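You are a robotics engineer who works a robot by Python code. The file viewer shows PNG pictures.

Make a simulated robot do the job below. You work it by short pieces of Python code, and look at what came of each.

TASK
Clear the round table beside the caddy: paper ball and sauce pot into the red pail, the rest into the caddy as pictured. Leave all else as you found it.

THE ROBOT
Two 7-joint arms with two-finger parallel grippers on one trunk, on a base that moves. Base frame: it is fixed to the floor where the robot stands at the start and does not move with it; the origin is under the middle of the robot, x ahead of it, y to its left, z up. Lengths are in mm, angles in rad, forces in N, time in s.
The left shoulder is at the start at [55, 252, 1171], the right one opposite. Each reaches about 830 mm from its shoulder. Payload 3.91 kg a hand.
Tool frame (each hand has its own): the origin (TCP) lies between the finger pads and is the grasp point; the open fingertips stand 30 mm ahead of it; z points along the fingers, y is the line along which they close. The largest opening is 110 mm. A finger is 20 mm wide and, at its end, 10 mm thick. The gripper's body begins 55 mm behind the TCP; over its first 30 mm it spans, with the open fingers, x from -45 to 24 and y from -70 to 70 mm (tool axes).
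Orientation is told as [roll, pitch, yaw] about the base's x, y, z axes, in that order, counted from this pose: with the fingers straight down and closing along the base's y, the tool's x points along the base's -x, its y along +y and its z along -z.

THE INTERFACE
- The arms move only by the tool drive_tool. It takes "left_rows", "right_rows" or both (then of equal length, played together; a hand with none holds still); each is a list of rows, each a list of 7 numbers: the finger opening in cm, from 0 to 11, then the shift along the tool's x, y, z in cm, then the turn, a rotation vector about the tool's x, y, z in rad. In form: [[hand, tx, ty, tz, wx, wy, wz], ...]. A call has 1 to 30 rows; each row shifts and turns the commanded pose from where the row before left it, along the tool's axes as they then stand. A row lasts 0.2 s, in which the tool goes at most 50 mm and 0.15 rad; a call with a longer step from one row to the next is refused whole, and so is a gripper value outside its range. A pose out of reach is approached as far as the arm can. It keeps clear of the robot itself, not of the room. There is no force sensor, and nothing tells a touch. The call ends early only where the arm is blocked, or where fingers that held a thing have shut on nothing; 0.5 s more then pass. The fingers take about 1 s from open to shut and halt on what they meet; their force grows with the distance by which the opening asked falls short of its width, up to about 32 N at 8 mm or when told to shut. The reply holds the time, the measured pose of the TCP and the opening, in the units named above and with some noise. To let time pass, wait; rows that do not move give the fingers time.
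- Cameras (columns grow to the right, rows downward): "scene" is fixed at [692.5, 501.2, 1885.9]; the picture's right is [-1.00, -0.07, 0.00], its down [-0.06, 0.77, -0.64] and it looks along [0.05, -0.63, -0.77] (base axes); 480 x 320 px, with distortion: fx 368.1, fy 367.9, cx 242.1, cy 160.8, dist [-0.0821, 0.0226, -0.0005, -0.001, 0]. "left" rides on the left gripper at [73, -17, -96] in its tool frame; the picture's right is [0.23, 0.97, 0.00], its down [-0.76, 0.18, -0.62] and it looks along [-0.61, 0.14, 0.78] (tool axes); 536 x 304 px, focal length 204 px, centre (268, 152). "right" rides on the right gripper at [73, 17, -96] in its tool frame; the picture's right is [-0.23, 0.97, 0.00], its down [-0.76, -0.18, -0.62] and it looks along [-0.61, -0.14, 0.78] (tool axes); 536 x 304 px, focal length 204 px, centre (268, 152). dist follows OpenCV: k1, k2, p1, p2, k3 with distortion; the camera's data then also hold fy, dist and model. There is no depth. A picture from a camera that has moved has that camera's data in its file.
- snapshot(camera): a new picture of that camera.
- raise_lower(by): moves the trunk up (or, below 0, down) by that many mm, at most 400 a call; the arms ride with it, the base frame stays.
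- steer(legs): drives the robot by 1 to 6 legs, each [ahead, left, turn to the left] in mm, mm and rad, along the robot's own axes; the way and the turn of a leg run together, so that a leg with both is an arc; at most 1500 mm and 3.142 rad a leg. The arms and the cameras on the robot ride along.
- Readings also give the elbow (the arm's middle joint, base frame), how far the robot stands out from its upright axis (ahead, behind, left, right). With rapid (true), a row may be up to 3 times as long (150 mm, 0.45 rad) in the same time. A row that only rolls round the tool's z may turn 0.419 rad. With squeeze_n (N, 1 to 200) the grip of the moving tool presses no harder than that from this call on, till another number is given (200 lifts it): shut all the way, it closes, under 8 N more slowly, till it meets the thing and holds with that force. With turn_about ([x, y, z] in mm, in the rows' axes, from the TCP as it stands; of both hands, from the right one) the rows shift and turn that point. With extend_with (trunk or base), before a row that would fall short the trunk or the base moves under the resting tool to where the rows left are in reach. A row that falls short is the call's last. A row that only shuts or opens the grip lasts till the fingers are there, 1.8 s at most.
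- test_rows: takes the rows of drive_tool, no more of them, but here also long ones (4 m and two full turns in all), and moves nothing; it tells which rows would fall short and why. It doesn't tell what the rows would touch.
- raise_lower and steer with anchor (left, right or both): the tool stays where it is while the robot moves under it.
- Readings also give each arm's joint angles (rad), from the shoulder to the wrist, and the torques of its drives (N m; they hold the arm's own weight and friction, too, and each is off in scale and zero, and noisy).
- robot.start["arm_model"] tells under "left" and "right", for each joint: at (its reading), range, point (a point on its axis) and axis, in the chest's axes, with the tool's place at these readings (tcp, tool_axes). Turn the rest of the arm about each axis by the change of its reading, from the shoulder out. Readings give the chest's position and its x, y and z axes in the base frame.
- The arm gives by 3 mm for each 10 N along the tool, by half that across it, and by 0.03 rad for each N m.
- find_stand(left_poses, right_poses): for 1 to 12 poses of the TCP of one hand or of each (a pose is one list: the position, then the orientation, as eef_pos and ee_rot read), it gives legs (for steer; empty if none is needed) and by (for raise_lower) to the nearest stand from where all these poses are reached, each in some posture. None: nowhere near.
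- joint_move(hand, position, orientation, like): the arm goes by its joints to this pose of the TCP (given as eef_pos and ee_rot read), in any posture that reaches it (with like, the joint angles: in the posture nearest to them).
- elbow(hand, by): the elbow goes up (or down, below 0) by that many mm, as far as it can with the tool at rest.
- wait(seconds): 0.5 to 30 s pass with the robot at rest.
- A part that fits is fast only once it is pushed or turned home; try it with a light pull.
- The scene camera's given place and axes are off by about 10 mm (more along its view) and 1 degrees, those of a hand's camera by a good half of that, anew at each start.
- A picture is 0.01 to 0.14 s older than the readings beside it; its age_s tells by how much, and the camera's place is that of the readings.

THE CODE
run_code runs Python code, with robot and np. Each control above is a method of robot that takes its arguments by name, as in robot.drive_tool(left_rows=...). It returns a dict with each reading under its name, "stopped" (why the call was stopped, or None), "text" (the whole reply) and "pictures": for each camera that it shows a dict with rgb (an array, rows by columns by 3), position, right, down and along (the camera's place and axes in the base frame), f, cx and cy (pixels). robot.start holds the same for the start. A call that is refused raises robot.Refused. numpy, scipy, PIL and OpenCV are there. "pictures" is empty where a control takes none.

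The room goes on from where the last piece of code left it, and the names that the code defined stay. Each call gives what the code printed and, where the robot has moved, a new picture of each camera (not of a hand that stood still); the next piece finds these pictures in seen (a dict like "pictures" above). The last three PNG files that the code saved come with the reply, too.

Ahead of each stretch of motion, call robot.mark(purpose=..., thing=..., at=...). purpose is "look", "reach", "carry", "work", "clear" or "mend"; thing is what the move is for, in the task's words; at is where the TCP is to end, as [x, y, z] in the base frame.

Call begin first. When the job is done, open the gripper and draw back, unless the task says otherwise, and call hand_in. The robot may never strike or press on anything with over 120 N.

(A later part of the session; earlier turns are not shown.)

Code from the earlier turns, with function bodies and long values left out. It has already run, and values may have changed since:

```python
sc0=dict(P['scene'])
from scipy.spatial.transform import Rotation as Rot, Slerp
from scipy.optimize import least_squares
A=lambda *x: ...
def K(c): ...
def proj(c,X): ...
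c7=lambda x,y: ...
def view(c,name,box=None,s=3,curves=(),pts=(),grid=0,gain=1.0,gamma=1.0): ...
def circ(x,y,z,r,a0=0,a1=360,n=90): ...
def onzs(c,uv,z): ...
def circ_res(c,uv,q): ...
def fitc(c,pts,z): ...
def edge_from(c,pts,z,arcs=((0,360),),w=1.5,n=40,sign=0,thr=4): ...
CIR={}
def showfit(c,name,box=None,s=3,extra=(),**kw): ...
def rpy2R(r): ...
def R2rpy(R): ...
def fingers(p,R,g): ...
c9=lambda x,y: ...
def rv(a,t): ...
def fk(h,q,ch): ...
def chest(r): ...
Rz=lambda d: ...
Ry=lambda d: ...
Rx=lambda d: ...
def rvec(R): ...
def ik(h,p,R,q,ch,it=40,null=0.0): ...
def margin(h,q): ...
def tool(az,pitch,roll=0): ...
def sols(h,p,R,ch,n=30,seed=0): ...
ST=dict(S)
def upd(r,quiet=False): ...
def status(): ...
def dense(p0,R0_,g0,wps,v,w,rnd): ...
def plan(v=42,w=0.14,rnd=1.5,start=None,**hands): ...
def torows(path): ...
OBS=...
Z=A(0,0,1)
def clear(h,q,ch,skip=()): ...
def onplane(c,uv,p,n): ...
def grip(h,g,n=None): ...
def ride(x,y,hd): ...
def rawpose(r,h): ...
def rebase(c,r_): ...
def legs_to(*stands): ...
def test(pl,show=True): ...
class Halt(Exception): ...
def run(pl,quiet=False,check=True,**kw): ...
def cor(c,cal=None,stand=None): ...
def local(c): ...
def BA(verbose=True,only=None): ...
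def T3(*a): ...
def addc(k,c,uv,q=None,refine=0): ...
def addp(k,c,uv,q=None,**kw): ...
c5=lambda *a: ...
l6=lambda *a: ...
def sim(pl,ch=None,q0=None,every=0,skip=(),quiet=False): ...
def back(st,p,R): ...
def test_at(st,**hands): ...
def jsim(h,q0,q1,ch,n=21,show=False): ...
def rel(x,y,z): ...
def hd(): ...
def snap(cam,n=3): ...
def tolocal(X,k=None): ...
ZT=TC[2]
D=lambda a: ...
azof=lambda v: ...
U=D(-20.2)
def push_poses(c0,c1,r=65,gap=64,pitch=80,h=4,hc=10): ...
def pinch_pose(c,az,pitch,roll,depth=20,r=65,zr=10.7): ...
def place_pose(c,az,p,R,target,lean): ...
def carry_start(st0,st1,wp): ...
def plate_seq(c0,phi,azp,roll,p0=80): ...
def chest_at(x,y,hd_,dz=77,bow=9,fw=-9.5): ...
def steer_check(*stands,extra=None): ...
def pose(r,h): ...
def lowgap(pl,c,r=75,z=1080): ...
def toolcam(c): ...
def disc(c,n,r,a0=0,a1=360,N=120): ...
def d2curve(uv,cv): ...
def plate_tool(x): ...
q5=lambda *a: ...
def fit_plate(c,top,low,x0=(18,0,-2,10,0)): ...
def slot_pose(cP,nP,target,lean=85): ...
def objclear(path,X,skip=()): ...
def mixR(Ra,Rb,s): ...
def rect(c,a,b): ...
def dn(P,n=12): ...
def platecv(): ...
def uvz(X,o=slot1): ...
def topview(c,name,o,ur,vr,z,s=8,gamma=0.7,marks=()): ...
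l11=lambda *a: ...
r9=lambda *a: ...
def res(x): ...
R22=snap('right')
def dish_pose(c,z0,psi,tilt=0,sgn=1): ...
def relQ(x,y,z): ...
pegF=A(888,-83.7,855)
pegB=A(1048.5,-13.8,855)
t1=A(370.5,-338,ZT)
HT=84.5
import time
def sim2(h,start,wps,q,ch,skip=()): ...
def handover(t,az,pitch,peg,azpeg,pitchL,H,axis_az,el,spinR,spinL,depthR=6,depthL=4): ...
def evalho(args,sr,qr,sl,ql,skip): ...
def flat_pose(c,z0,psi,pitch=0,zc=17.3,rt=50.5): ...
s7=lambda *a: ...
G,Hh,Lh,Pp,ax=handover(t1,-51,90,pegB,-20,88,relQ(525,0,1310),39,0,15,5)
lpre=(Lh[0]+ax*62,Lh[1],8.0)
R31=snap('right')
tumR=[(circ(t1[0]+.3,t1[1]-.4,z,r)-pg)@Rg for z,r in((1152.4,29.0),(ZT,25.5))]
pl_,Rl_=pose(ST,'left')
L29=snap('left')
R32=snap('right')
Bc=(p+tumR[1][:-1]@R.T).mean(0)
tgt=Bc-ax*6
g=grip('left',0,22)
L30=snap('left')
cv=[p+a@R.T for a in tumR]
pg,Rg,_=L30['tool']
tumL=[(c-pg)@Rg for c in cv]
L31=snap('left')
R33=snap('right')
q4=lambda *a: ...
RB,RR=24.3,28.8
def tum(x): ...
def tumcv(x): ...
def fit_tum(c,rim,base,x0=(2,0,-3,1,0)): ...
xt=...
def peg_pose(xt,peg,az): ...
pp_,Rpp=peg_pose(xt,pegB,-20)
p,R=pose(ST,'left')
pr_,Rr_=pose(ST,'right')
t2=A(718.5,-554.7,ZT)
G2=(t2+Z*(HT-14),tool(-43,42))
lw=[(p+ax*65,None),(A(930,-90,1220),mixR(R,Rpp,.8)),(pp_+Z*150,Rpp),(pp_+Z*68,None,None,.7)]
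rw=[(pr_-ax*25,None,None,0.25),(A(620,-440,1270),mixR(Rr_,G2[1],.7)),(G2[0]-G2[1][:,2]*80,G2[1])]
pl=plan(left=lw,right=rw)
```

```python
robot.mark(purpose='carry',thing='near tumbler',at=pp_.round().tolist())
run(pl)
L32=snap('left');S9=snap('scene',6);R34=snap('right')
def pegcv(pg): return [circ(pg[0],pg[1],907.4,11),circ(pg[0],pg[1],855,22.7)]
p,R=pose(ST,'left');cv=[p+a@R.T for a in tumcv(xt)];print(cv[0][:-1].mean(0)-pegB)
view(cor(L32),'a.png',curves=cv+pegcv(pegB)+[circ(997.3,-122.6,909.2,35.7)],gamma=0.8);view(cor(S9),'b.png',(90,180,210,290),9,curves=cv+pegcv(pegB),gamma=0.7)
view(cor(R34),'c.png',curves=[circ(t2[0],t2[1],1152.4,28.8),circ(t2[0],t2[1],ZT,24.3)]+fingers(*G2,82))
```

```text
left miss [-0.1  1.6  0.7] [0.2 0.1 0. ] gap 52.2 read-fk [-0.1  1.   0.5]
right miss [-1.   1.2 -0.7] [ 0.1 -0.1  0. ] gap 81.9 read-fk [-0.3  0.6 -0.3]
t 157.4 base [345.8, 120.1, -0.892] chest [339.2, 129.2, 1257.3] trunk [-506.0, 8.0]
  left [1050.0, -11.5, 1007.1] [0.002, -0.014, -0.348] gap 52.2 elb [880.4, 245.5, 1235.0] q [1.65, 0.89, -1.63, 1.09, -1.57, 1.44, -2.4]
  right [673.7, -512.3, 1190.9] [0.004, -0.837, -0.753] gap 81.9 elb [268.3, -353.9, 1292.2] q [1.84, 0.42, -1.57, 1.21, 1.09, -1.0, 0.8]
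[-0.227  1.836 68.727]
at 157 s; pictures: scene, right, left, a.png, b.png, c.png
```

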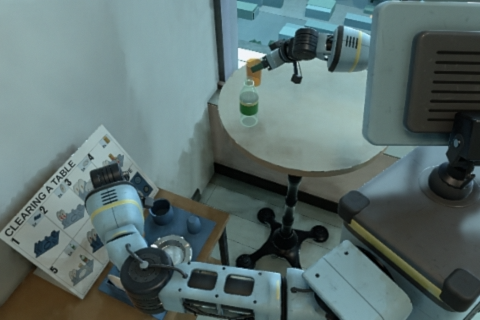

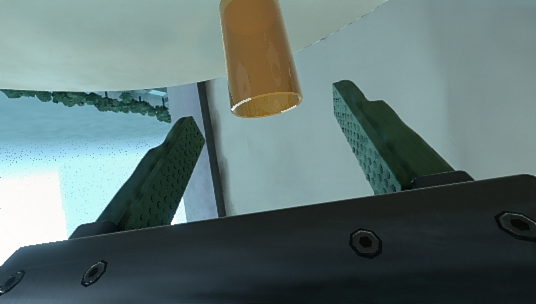

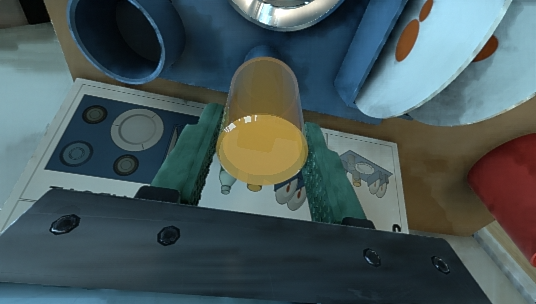

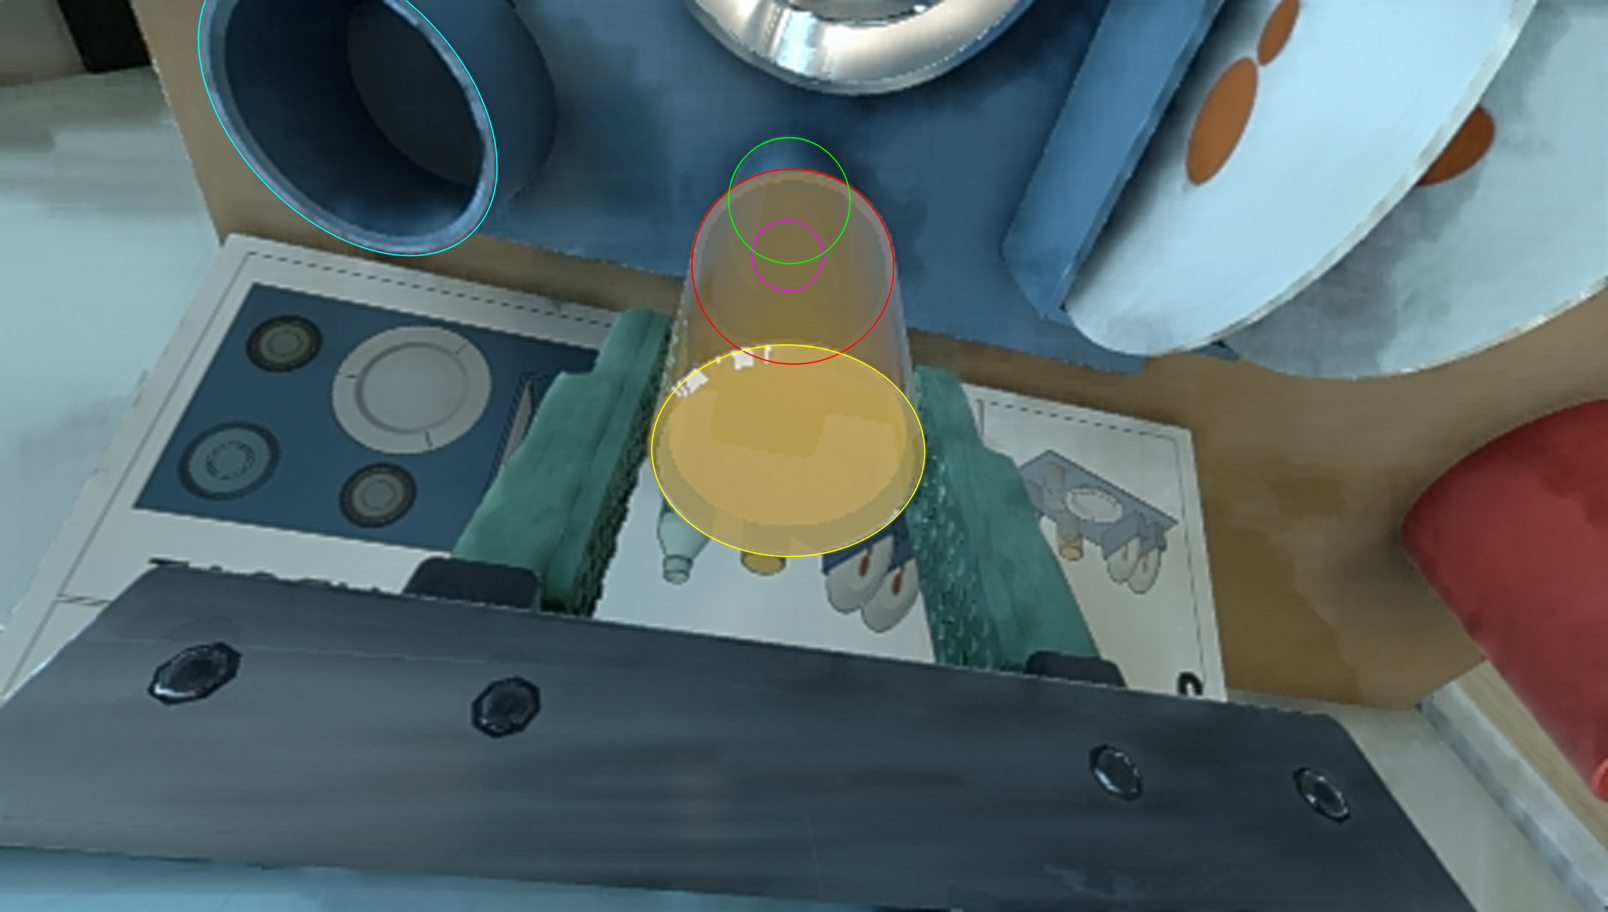

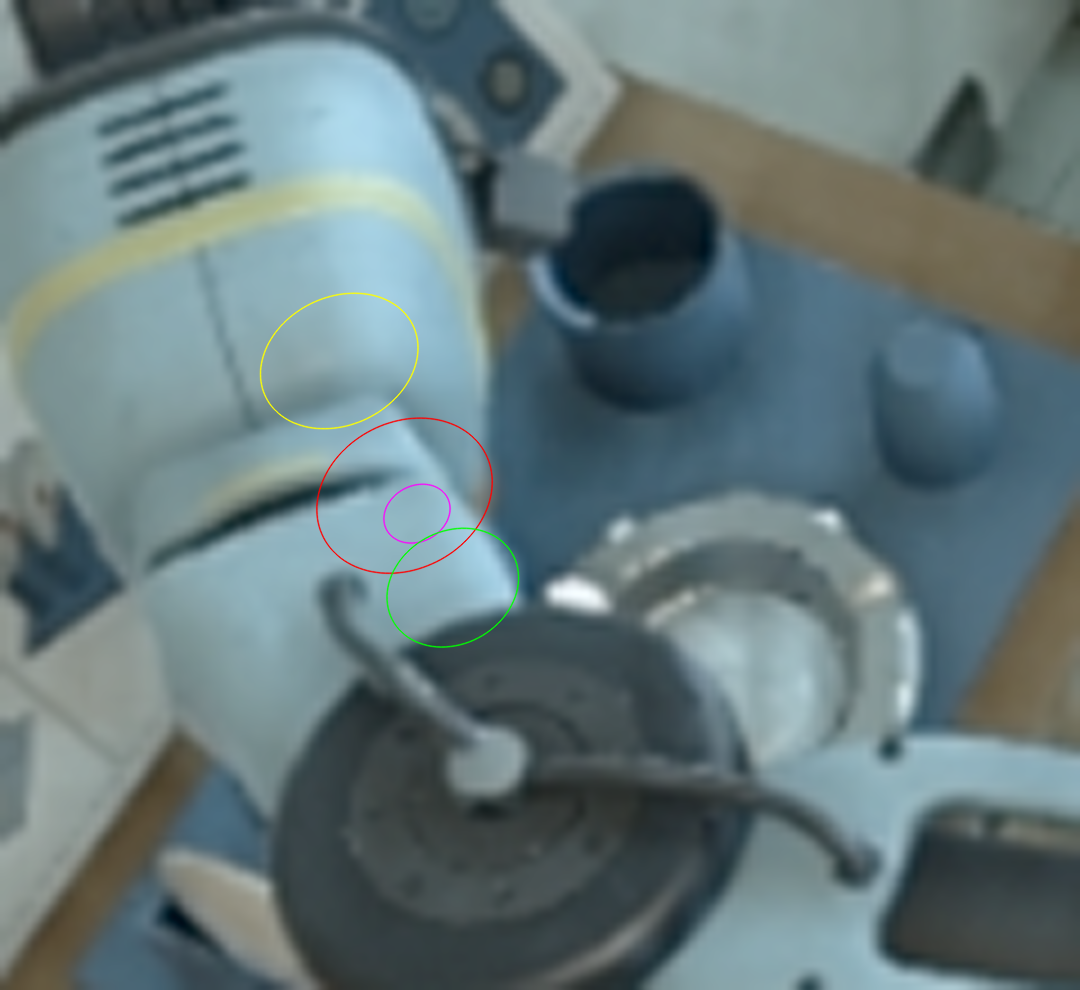

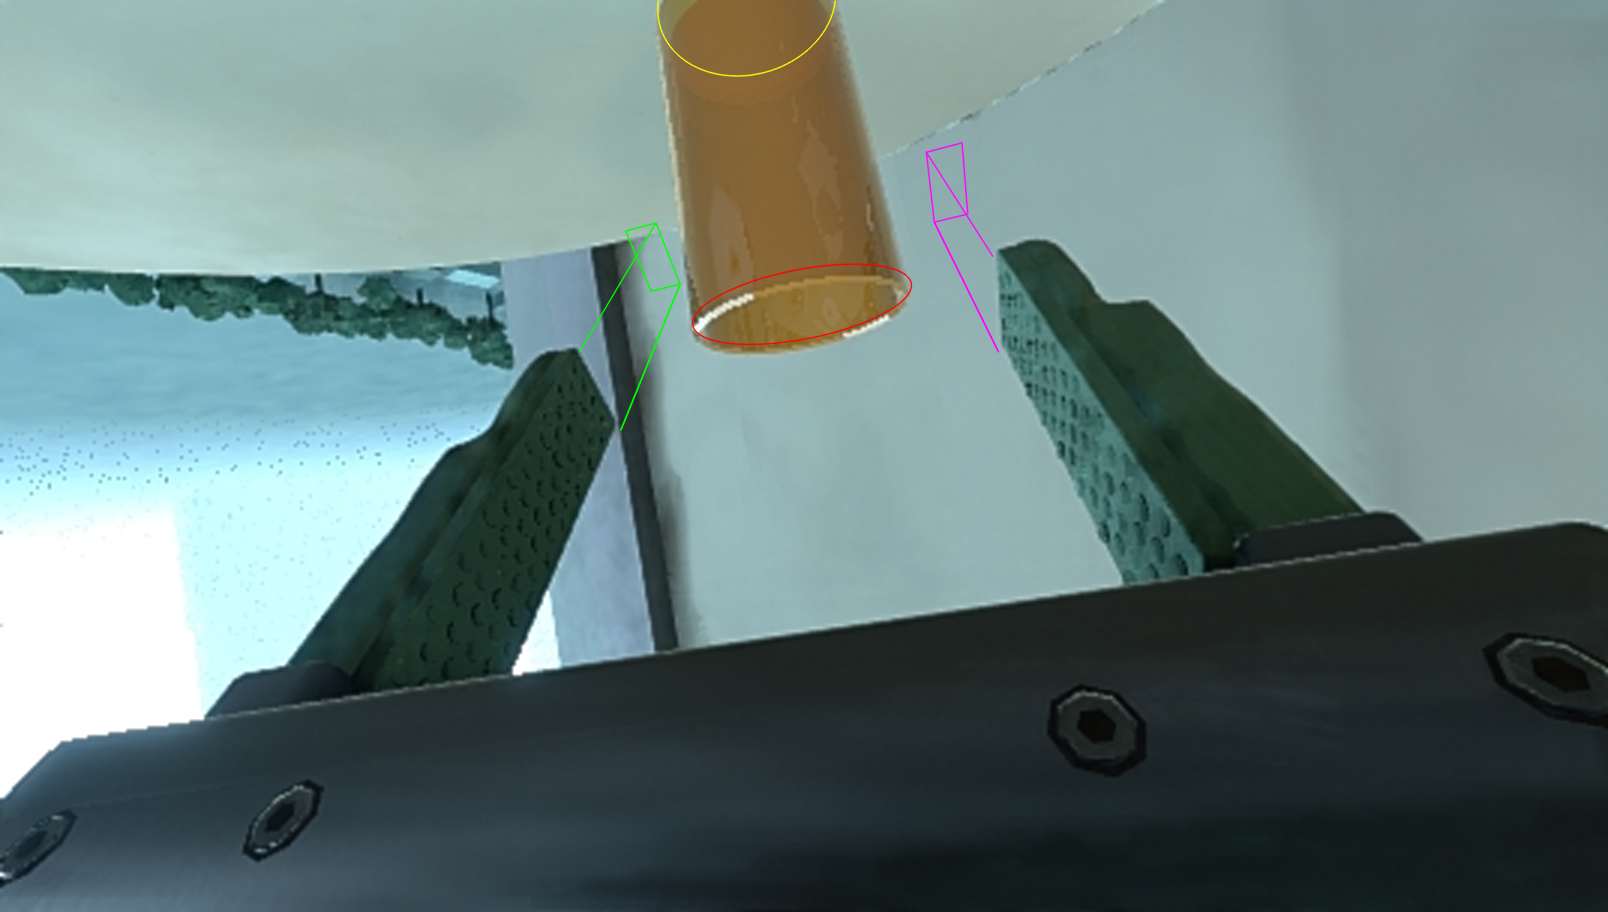

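```python
p,R=pose(ST,'left');dl=A(0.4,-1.5,0);tq0=np.array(ST['left_joint torques'])
run(plan(v=16,left=[(p+dl-Z*14,None),(p+dl-Z*68,None)]))
print(np.array(ST['left_joint torques'])-tq0)
L33=snap('left');p,R=pose(ST,'left');cv=[p+a@R.T for a in tumcv(xt)];print(cv[0][:-1].mean(0)-pegB)
view(cor(L33),'a.png',(130,0,400,230),4,curves=cv+pegcv(pegB)[1:],gamma=0.8)
G2=(t2+Z*(HT-14)+D(-43)*1,tool(-43,42))
sr=(*pose(ST,'right'),8.2);qr=np.array(ST['right_joint angles']);sl=(*pose(ST,'left'),7.5);ql=np.array(ST['left_joint angles'])
t0=time.time();rg=np.random.default_rng(3);out=[]
while time.time()-t0<35:
    x=[rg.uniform(*b) for b in[(430,580),(-60,140),(1260,1380),(15,85),(-20,25),(-50,50),(-60,60),(-60,10)]]
    args=(t2,-43,42,pegF,x[7],90,relQ(*x[:3]),x[3],x[4],x[5],x[6],14);cc_,i=evalho(args,sr,qr,sl,ql,('t2','side','plates','pegF','dish'));out.append((cc_,np.round(x),i))
out.sort(key=lambda t:t[0]);print(len(out))
for o in out[:8]:print(round(o[0],1),o[1],[q.round(2) for q in o[2][:3]],[tuple(map(float,i)) for i in o[2][3:]])
```

```text
left miss [ 0.5 -0.7 -0. ] [-0.2  0.1  0. ] gap 52.2 read-fk [-0.   0.4 -0.2]
t 158.8 base [345.9, 120.0, -0.892] chest [339.3, 129.2, 1257.3] trunk [-506.0, 8.0]
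  left [1051.0, -14.3, 938.4] [-0.001, -0.014, -0.35] gap 52.2 elb [876.4, 228.7, 1202.5] q [1.53, 0.84, -1.64, 1.0, -1.58, 1.31, -2.44]
  right [673.7, -512.2, 1191.1] [0.008, -0.835, -0.756] gap 81.9 elb [268.5, -355.9, 1289.4] q [1.84, 0.42, -1.57, 1.21, 1.09, -1.0, 0.8]
[-0.02  2.06 -1.28  0.34 -0.23  0.06  0.14]
[ 0.592 -0.571  0.713]
617
7.3 [ 578.   -6. 1323.   61.   15.   38.  -22.  -49.] [array([ 1.52,  0.41, -0.83,  1.32,  1.85, -0.99,  1.65]), array([ 1.69,  0.55, -1.12,  1.5 , -1.26,  0.75, -2.3 ]), array([ 1.52,  0.79, -1.64,  1.5 , -1.71,  1.34, -2.37])] [(0.001, 0.58, 49.0, 0.89, 20.0), (0.001, 0.46, 85.0, 0.75, 19.0), (0.001, 0.45, 85.0, 0.75, 17.0)]
7.5 [ 575.   20. 1294.   55.    9.   42.   10.  -29.] [array([ 1.56,  0.4 , -0.94,  1.39,  1.69, -0.98,  1.85]), array([ 1.57,  0.62, -1.1 ,  1.5 , -0.98,  0.7 , -2.09]), array([ 1.53,  0.79, -1.66,  1.5 , -1.7 ,  1.34, -2.03])] [(0.001, 0.58, 49.0, 0.89, 20.0), (0.001, 0.46, 85.0, 0.7, 18.0), (0.001, 0.47, 89.0, 0.7, 18.0)]
7.6 [ 556.  123. 1370.   77.    6.    4.  -26.  -28.] [array([ 1.51,  0.08, -0.75,  1.16,  1.89, -0.81,  0.97]), array([ 1.76,  0.95, -1.19,  1.85, -1.49,  0.5 , -1.97]), array([ 1.54,  0.79, -1.67,  1.5 , -1.69,  1.33, -2.01])] [(0.0, 0.49, 49.0, 0.81, 19.0), (0.001, 0.47, 85.0, 0.5, 19.0), (0.001, 0.48, 89.0, 0.5, 18.0)]
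7.6 [ 549.   73. 1369.   69.    7.   17.  -44.  -57.] [array([ 1.57,  0.28, -0.85,  1.36,  1.76, -0.83,  1.43]), array([ 1.7 ,  0.82, -1.1 ,  1.78, -1.37,  0.57, -2.45]), array([ 1.5 ,  0.79, -1.61,  1.5 , -1.72,  1.36, -2.52])] [(0.0, 0.59, 49.0, 0.83, 19.0), (0.001, 0.47, 85.0, 0.57, 19.0), (0.001, 0.44, 82.0, 0.57, 18.0)]
7.7 [ 552.   69. 1354.   56.   11.   44.   -8.   -8.] [array([ 1.68,  0.29, -0.94,  1.34,  1.67, -1.02,  1.99]), array([ 1.66,  0.72, -1.04,  1.55, -0.97,  0.82, -2.3 ]), array([ 1.53,  0.79, -1.66,  1.5 , -1.7 ,  1.34, -1.67])] [(0.0, 0.58, 49.0, 0.89, 20.0), (0.001, 0.46, 85.0, 0.82, 18.0), (0.001, 0.47, 89.0, 0.82, 18.0)]
7.7 [ 576.   36. 1375.   59.   -3.   -2.   19.  -38.] [array([ 1.55,  0.4 , -0.9 ,  1.5 ,  1.52, -0.58,  1.34]), array([ 1.61,  0.65, -1.05,  1.53, -0.86,  0.56, -1.98]), array([ 1.52,  0.79, -1.64,  1.5 , -1.7 ,  1.34, -2.18])] [(0.0, 0.59, 49.0, 0.58, 18.0), (0.001, 0.45, 85.0, 0.56, 19.0), (0.001, 0.45, 90.0, 0.56, 19.0)]
7.7 [ 514.   90. 1372.   51.   17.   15.    2.  -25.] [array([ 1.43,  0.3 , -0.86,  1.79,  0.84, -0.72,  2.38]), array([ 1.78,  0.78, -1.07,  1.55, -0.87,  1.  , -2.14]), array([ 1.54,  0.79, -1.67,  1.5 , -1.69,  1.33, -1.95])] [(0.0, 0.59, 49.0, 0.7, 20.0), (0.001, 0.44, 85.0, 1.0, 18.0), (0.001, 0.47, 89.0, 1.0, 17.0)]
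7.7 [ 574.   15. 1328.   51.    9.   16.  -22.  -58.] [array([ 1.47,  0.49, -0.93,  1.65,  1.26, -0.61,  1.95]), array([ 1.56,  0.52, -0.93,  1.38, -1.02,  0.9 , -2.66]), array([ 1.45,  0.79, -1.54,  1.5 , -1.75,  1.39, -2.55])] [(0.0, 0.59, 49.0, 0.61, 20.0), (0.001, 0.31, 85.0, 0.9, 19.0), (0.001, 0.35, 82.0, 0.9, 18.0)]
at 159 s; pictures: scene, left, a.png
```

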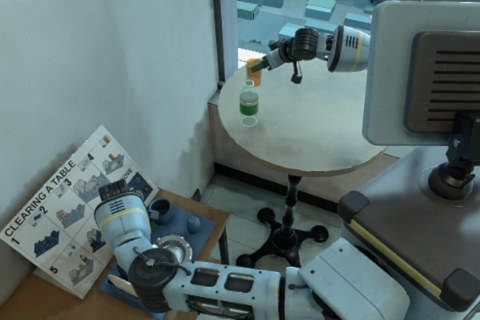

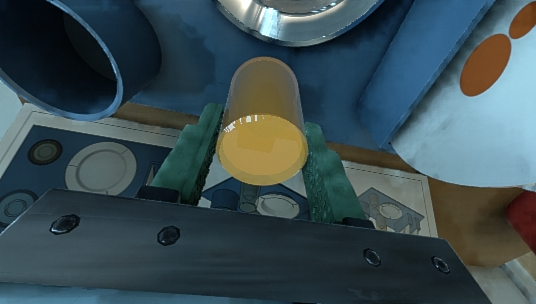

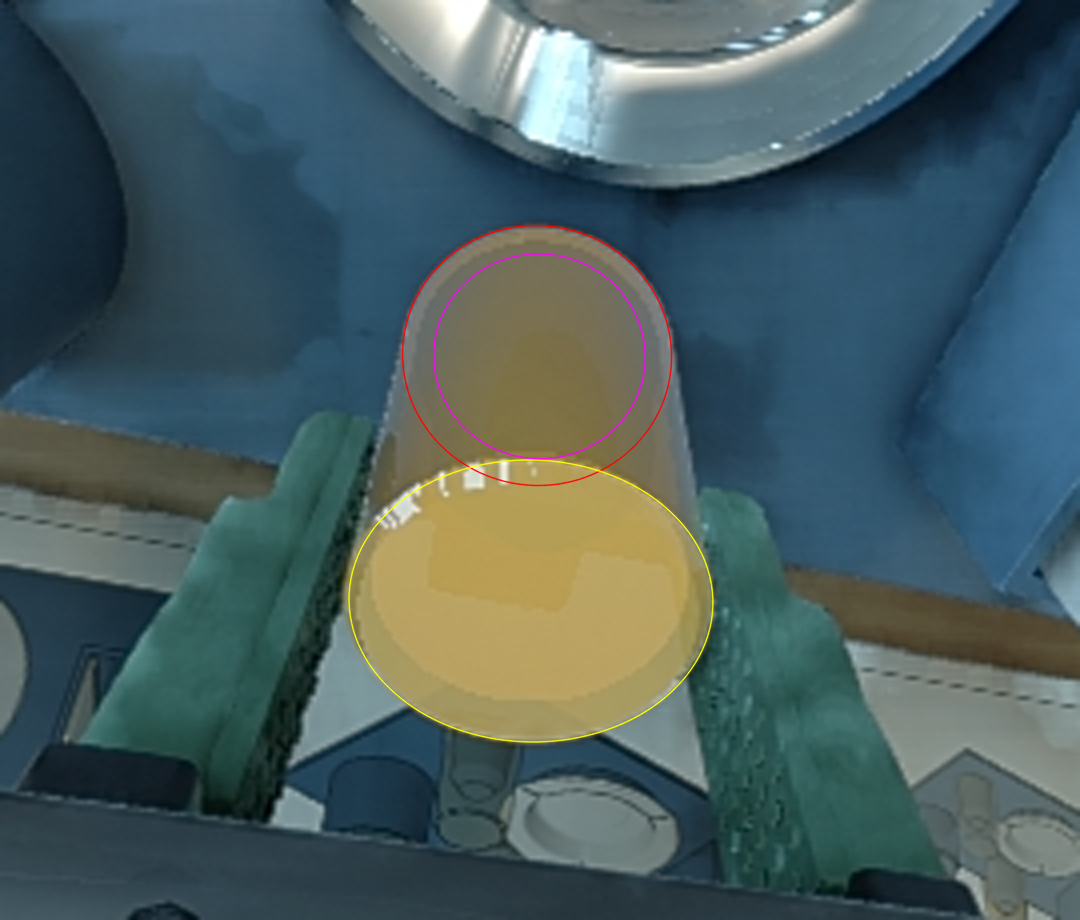

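```python
G,Hh,Lh,Pp,ax=handover(t2+D(-43)*1,-43,42,pegF,-35,90,relQ(575,10,1325),58,10,38,0,11)
lpre=(Lh[0]+ax*62,Lh[1],8.0);p,R=pose(ST,'left')
if not (test(plan(left=[(p+Z*120,None),lpre,Lh,(Lh[0]+ax*70,None),(Pp[0]+Z*120,Pp[1]),Pp])) and test(plan(right=[G,(G[0]+Z*110,None),Hh]))): raise Halt
robot.mark(purpose='clear',thing='near tumbler',at=(p+Z*110).round().tolist())
grip('left',7.2)
robot.mark(purpose='reach',thing='far tumbler',at=G[0].round().tolist())
run(plan(v=30,left=[(p+Z*55,None),(p+Z*115-U*25,None)],right=[G]),True)
L34=snap('left');view(cor(L34),'a.png',s=2,curves=[circ(pegB[0],pegB[1],855,RR),circ(pegB[0],pegB[1],855+HT,RB)],gamma=0.8)
g=grip('right',0,22)
R35=snap('right');cv=[circ(t2[0],t2[1],1152.4,RR),circ(t2[0],t2[1],ZT,RB)];view(cor(R35),'b.png',s=2,curves=cv)
pg,Rg,_=R35['tool'];tumR=[(c-pg)@Rg for c in cv];OBS.pop('t2');OBS['pegB']=(1048,-14,29,855,940)
p,R=pose(ST,'right');pl_,Rl_=pose(ST,'left')
pl=plan(right=[(p+Z*120,None),Hh],left=[(A(900,-90,1240),mixR(Rl_,Lh[1],.55)),lpre]);sim(pl);print(objclear(pl['right'],np.vstack(tumR)[::6],skip=('table',)),objclear(pl['left'],np.vstack(fingers(0*Z,np.eye(3),80))))
```

```text
every row is in reach
every row is in reach
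left gap 72.1 pos [1051.9, -13.5, 938.3]
left miss [-0.3 -0.2  0.1] [-0.  -0.1  0. ] gap 72.1 read-fk [-0.3 -0.   0.5]
right miss [-0.2 -0.4 -0.3] [ 0.3 -0.1  0.1] gap 81.9 read-fk [-0.2  0.1 -0.4]
right gap 56.8 pos [719.0, -555.3, 1140.7]
right rows 18 err 0.001 margin 0.51 q2min 0.11 clear (62, 'cam/table') q [ 1.57  0.4  -0.88  1.36  1.73 -1.    1.75] elb [ 269. -358. 1225.]
left rows 18 err 0.000 margin 0.47 q2min 0.75 clear (122, 'body/plates') q [ 1.63  0.75 -1.05  1.6  -1.    0.75 -2.15] elb [ 874.  200. 1243.]
(14, 'bottle') (38, 'plates')
at 162 s; pictures: scene, right, left, a.png, b.png
```

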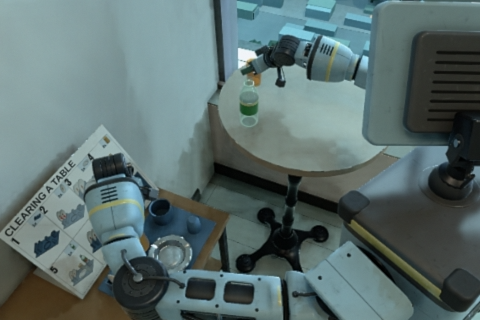

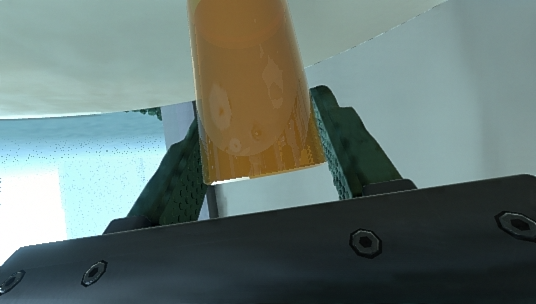

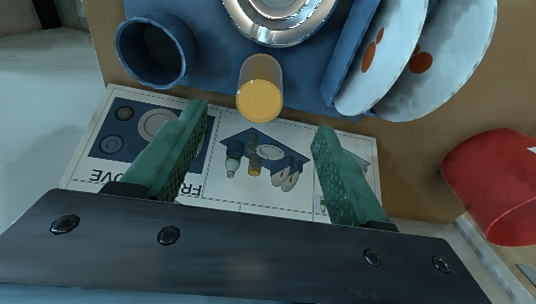

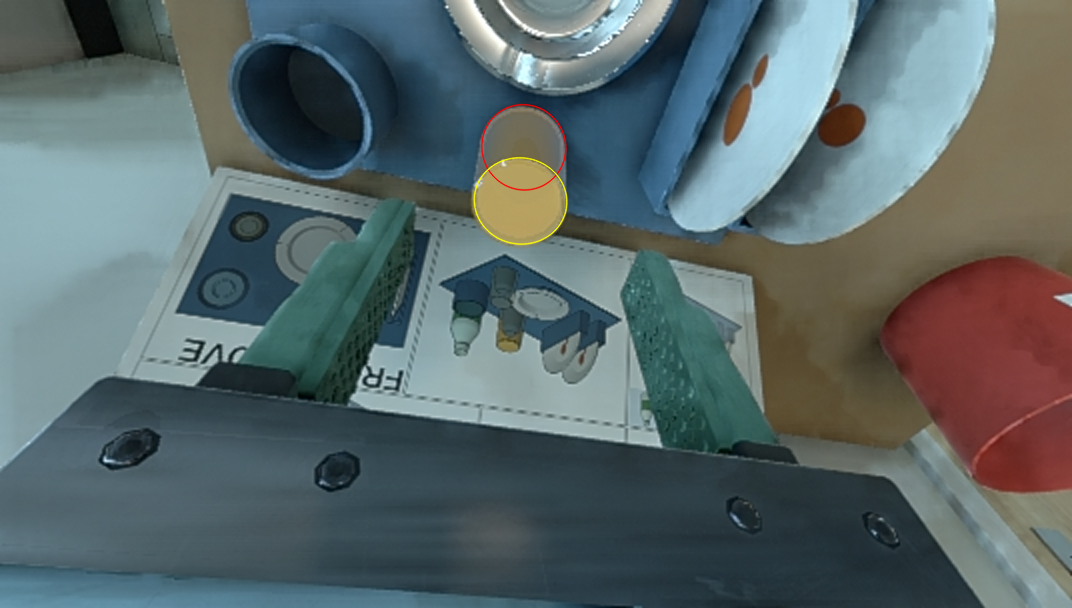

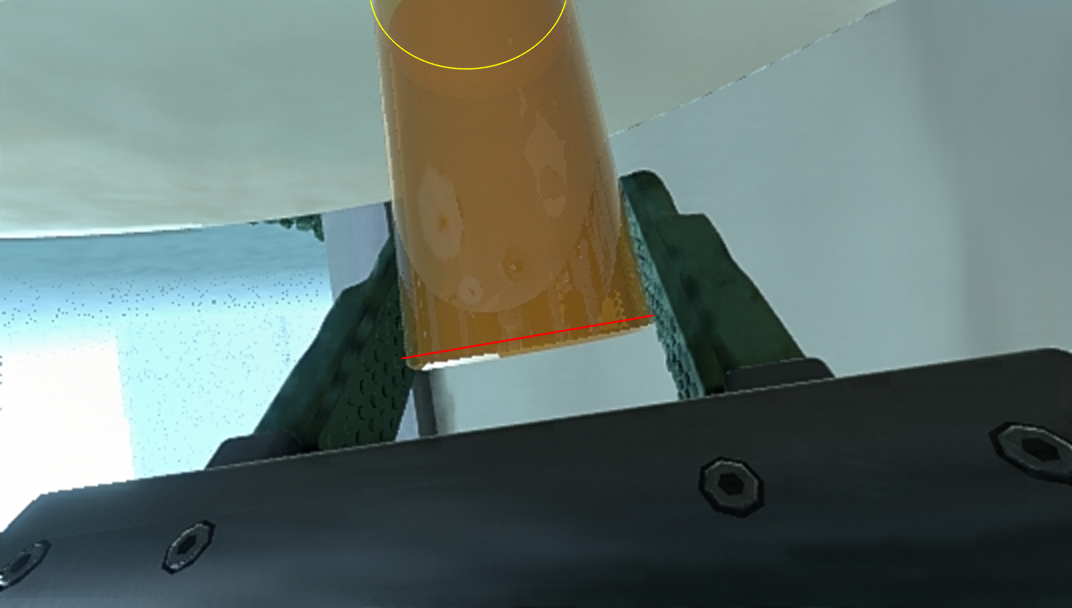

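```python
robot.mark(purpose='carry',thing='far tumbler',at=Hh[0].round().tolist())
pl=plan(right=[(p+Z*60,None),(p+Z*175+A(-15,15,0),mixR(R,Hh[1],.25)),Hh],left=[(A(900,-90,1240),mixR(Rl_,Lh[1],.55)),lpre]);sim(pl)
k=objclear(pl['right'],np.vstack(tumR)[::6],skip=('table',));print(k)
if k[0]<35: raise Halt
run(pl)
L35=snap('left');R36=snap('right');p,R=pose(ST,'right');cv=[p+a@R.T for a in tumR]
view(cor(L35),'a.png',curves=cv+fingers(*Lh,80));view(cor(R36),'b.png',s=2,curves=cv+fingers(*pose(ST,'left'),ST['left_finger_gap']))
```

```text
right rows 16 err 0.040 margin 0.04 q2min -0.06 clear (62, 'cam/table') q [ 1.59  0.41 -0.91  1.36  1.75 -0.98  1.75] elb [ 267. -359. 1229.]
left rows 16 err 0.001 margin 0.47 q2min 0.75 clear (122, 'body/plates') q [ 1.63  0.75 -1.06  1.6  -0.99  0.75 -2.15] elb [ 874.  201. 1244.]
(41, 'bottle')
right hand would fall short: row 5 (row 5: the arm is stretched; short by 15.0 mm and 0.052 rad; another posture of the arm reaches the last pose; with extend_with the robot looks for a place from which the rows are in reach)
Traceback (most recent call last):
  File "code72", line 5, in <module>
    run(pl)
    ~~~^^^^
  File "code18", line 11, in run
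    if check and not test(pl,False): raise Halt('not in reach; nothing moved')
                                     ^^^^^^^^^^^^^^^^^^^^^^^^^^^^^^^^^^^^^^^^^
Halt: not in reach; nothing moved
at 162 s; pictures: scene
```

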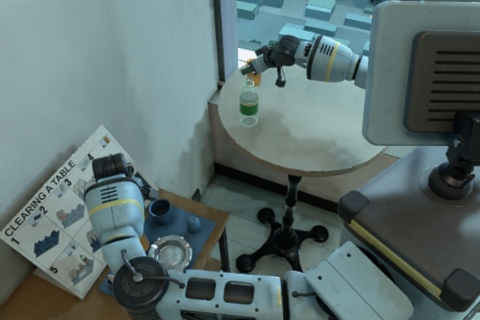

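```python
pl=plan(right=[(p+Z*45+A(-8,8,0),None),(p+Z*175+A(-55,55,0),mixR(R,Hh[1],.3)),Hh],left=[(A(900,-90,1240),mixR(Rl_,Lh[1],.55)),lpre]);sim(pl)
k=objclear(pl['right'],np.vstack(tumR)[::6],skip=('table',));print(k)
if k[0]<35: raise Halt
run(pl)
L35=snap('left');R36=snap('right');p,R=pose(ST,'right');cv=[p+a@R.T for a in tumR]
view(cor(L35),'a.png',curves=cv+fingers(*Lh,80));view(cor(R36),'b.png',s=2,curves=cv+fingers(*pose(ST,'left'),ST['left_finger_gap']))
```

```text
right rows 16 err 0.001 margin 0.60 q2min 0.19 clear (57, 'body/bottle') q [ 1.59  0.42 -0.92  1.36  1.77 -0.97  1.75] elb [ 265. -360. 1231.]
left rows 16 err 0.001 margin 0.47 q2min 0.75 clear (122, 'body/plates') q [ 1.63  0.75 -1.06  1.6  -0.99  0.75 -2.15] elb [ 874.  201. 1244.]
(40, 'bottle')
right miss [0.5 0.2 0. ] [ 0.1 -0.3 -0.1] gap 56.8 read-fk [-0.3 -0.  -0.1]
left miss [ 1.5 -3.4 -0.7] [0.2 0.1 0. ] gap 78.1 read-fk [-0.3  0.1 -0.3]
t 165.9 base [345.9, 120.1, -0.892] chest [340.8, 128.4, 1256.6] trunk [-506.0, 8.0]
  left [768.2, -240.7, 1341.4] [-1.395, 0.003, -0.558] gap 78.1 elb [872.6, 202.8, 1254.5] q [1.68, 0.76, -1.13, 1.59, -0.93, 0.72, -2.18]
  right [698.6, -347.1, 1319.5] [1.172, 0.565, -1.454] gap 56.8 elb [252.4, -366.4, 1252.1] q [1.68, 0.47, -1.08, 1.36, 1.9, -0.87, 1.72]
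at 166 s; pictures: scene, right, left, a.png, b.png
```

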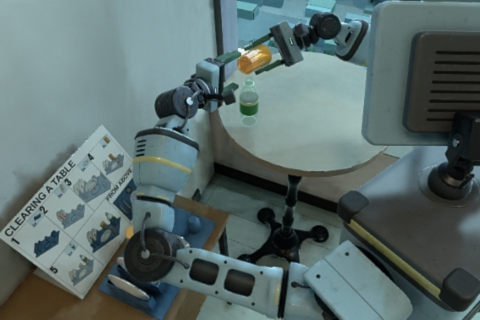

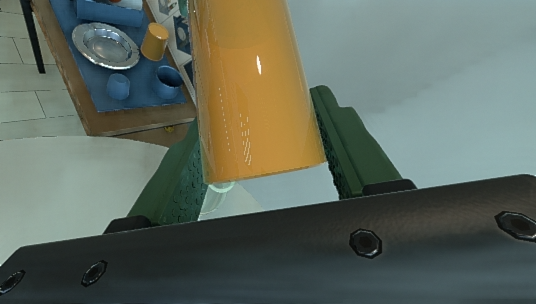

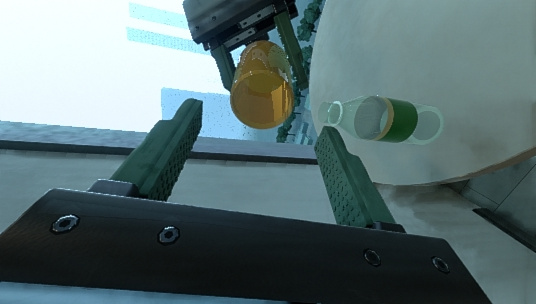

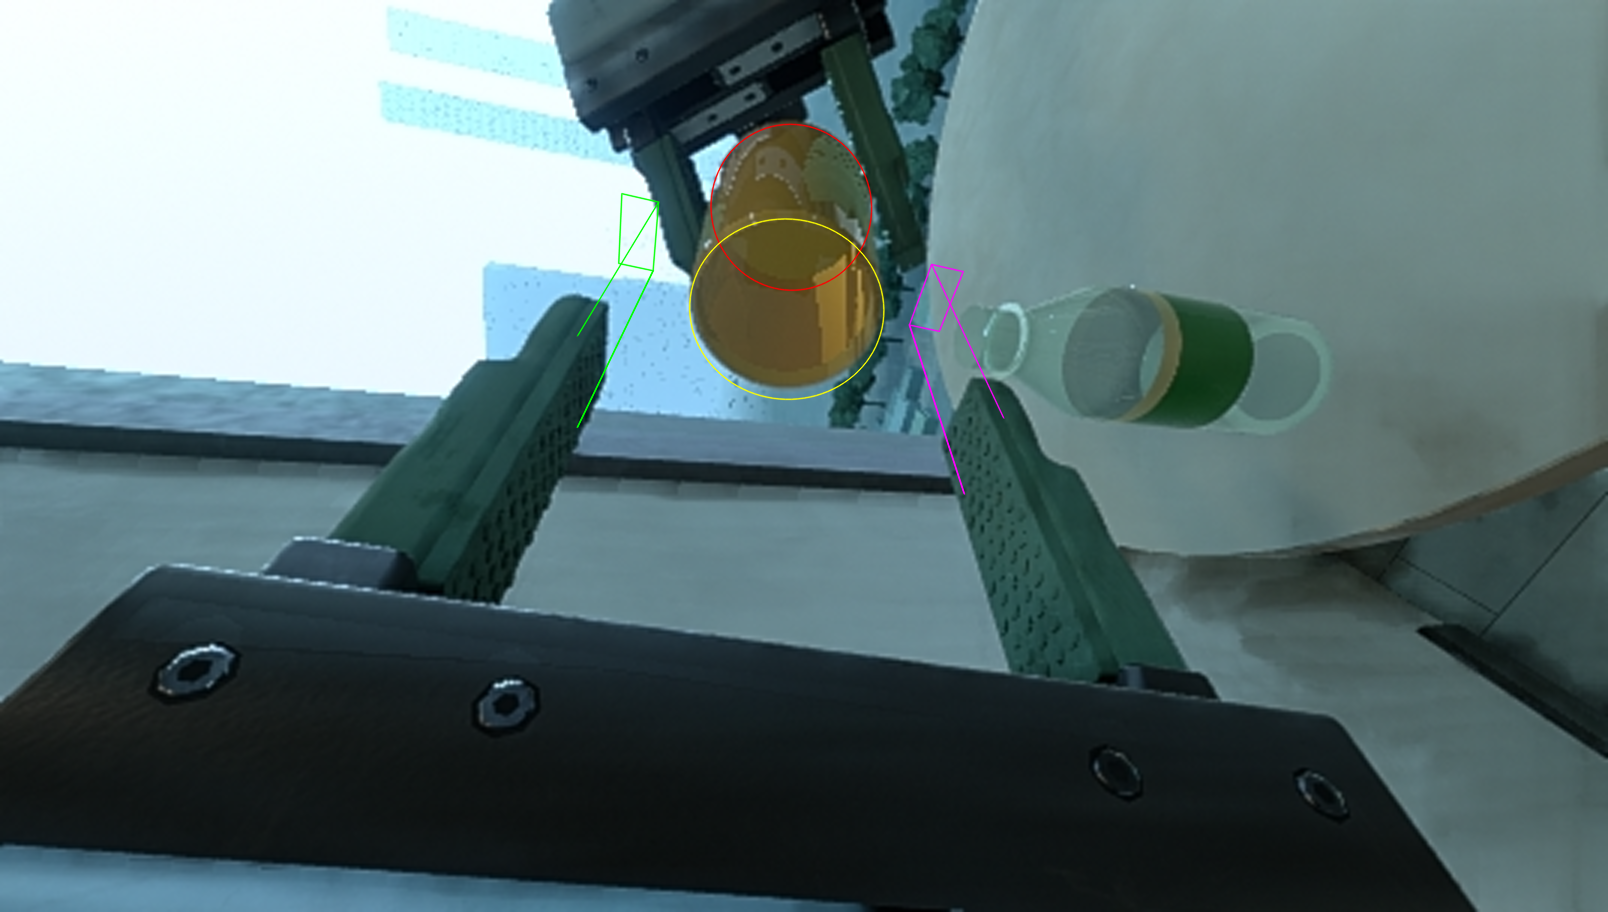

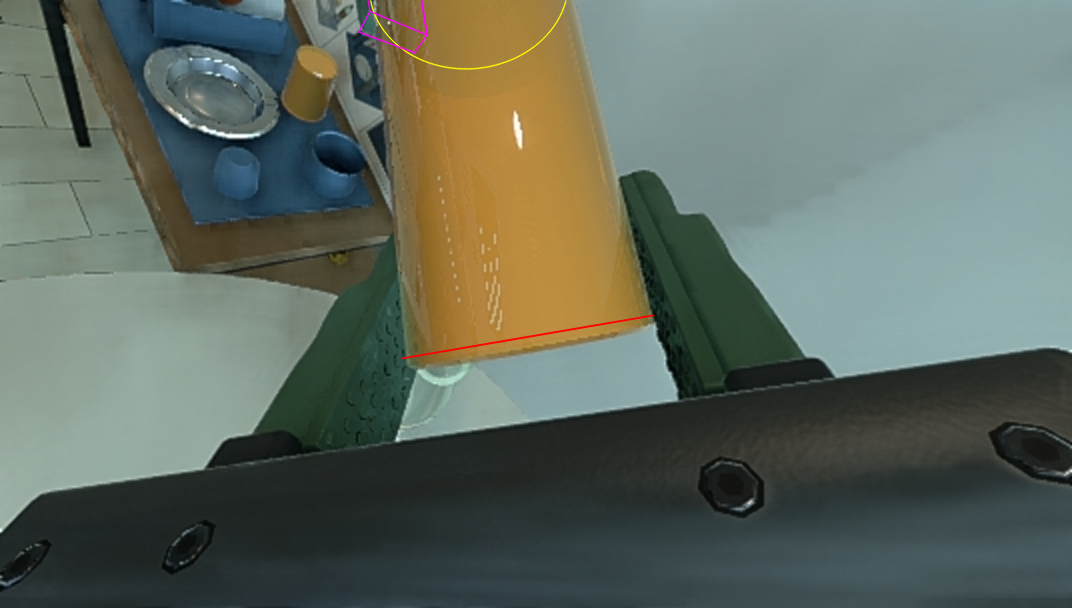

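```python
p,R=pose(ST,'right');Bc=(p+tumR[1][:-1]@R.T).mean(0);tgt=Bc-ax*6+Lh[1][:,0]*1;print(tgt-Lh[0])
robot.mark(purpose='reach',thing='far tumbler',at=tgt.round().tolist())
run(plan(v=24,left=[(tgt,Lh[1])]),True)
g=grip('left',0,22)
if not 46<g<58: raise Halt('gap')
robot.mark(purpose='clear',thing='far tumbler',at=p.round().tolist())
grip('right',8.2)
L36=snap('left');view(toolcam(L36),'a.png',(130,0,400,230),4,curves=tumcv(xt),grid=10,gamma=0.8)
# bottle
addc('neck',L35,T3(1012,303,1029,325,1020,360,995,378,983,355,992,318),(727,-360,1220,15));addc('neck',sc0,np.array([c7(238,299),c7(272,275),c7(308,299),c7(272,323)]))
addc('neck',L29,T3(937,462,947,485,938,520,920,534,911,512,921,476))
f=least_squares(lambda q:np.concatenate([circ_res(cor(c),uv,q) for c,uv in CIR['neck']['obs']]),[727,-360,1220,15]);print('neck',f.x)
print('holder',fitc(cor(L34),np.array([[229,85],[262,36],[320,47],[372,125],[335,178],[262,148]])/2,909),'inner',fitc(cor(L32),T3(226,40,260,150,350,225,420,237,470,205,482,160,450,75),909),'base',fitc(cor(L32),T3(520,15,552,90,556,130,530,190),855))
def bot(x,y): return [circ(x,y,ZT+z,r) for z,r in((0,28),(45,29),(90,29),(152,15),(165,13))]
view(cor(L35),'b.png',(300,80,460,165),8,curves=bot(727.3,-360),gamma=0.8);view(cor(R22),'c.png',(305,40,420,135),10,curves=bot(727.3,-360))
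```

```text
[-1.757 -0.902  0.912]
left miss [ 0.5  0.9 -0.3] [0.3 0.1 0. ] gap 78.1 read-fk [-0.4  1.  -0. ]
left gap 51.7 pos [733.5, -288.2, 1332.1]
right gap 82.0 pos [698.8, -347.5, 1319.3]
neck [ 726.669 -355.679 1224.514   15.487]
holder [ 997.265 -122.484  909.      35.123] inner [ 997.313 -121.922  909.      30.612] base [ 995.564 -127.934  855.      40.88 ]
at 169 s; pictures: scene, right, left, a.png, b.png, c.png
```

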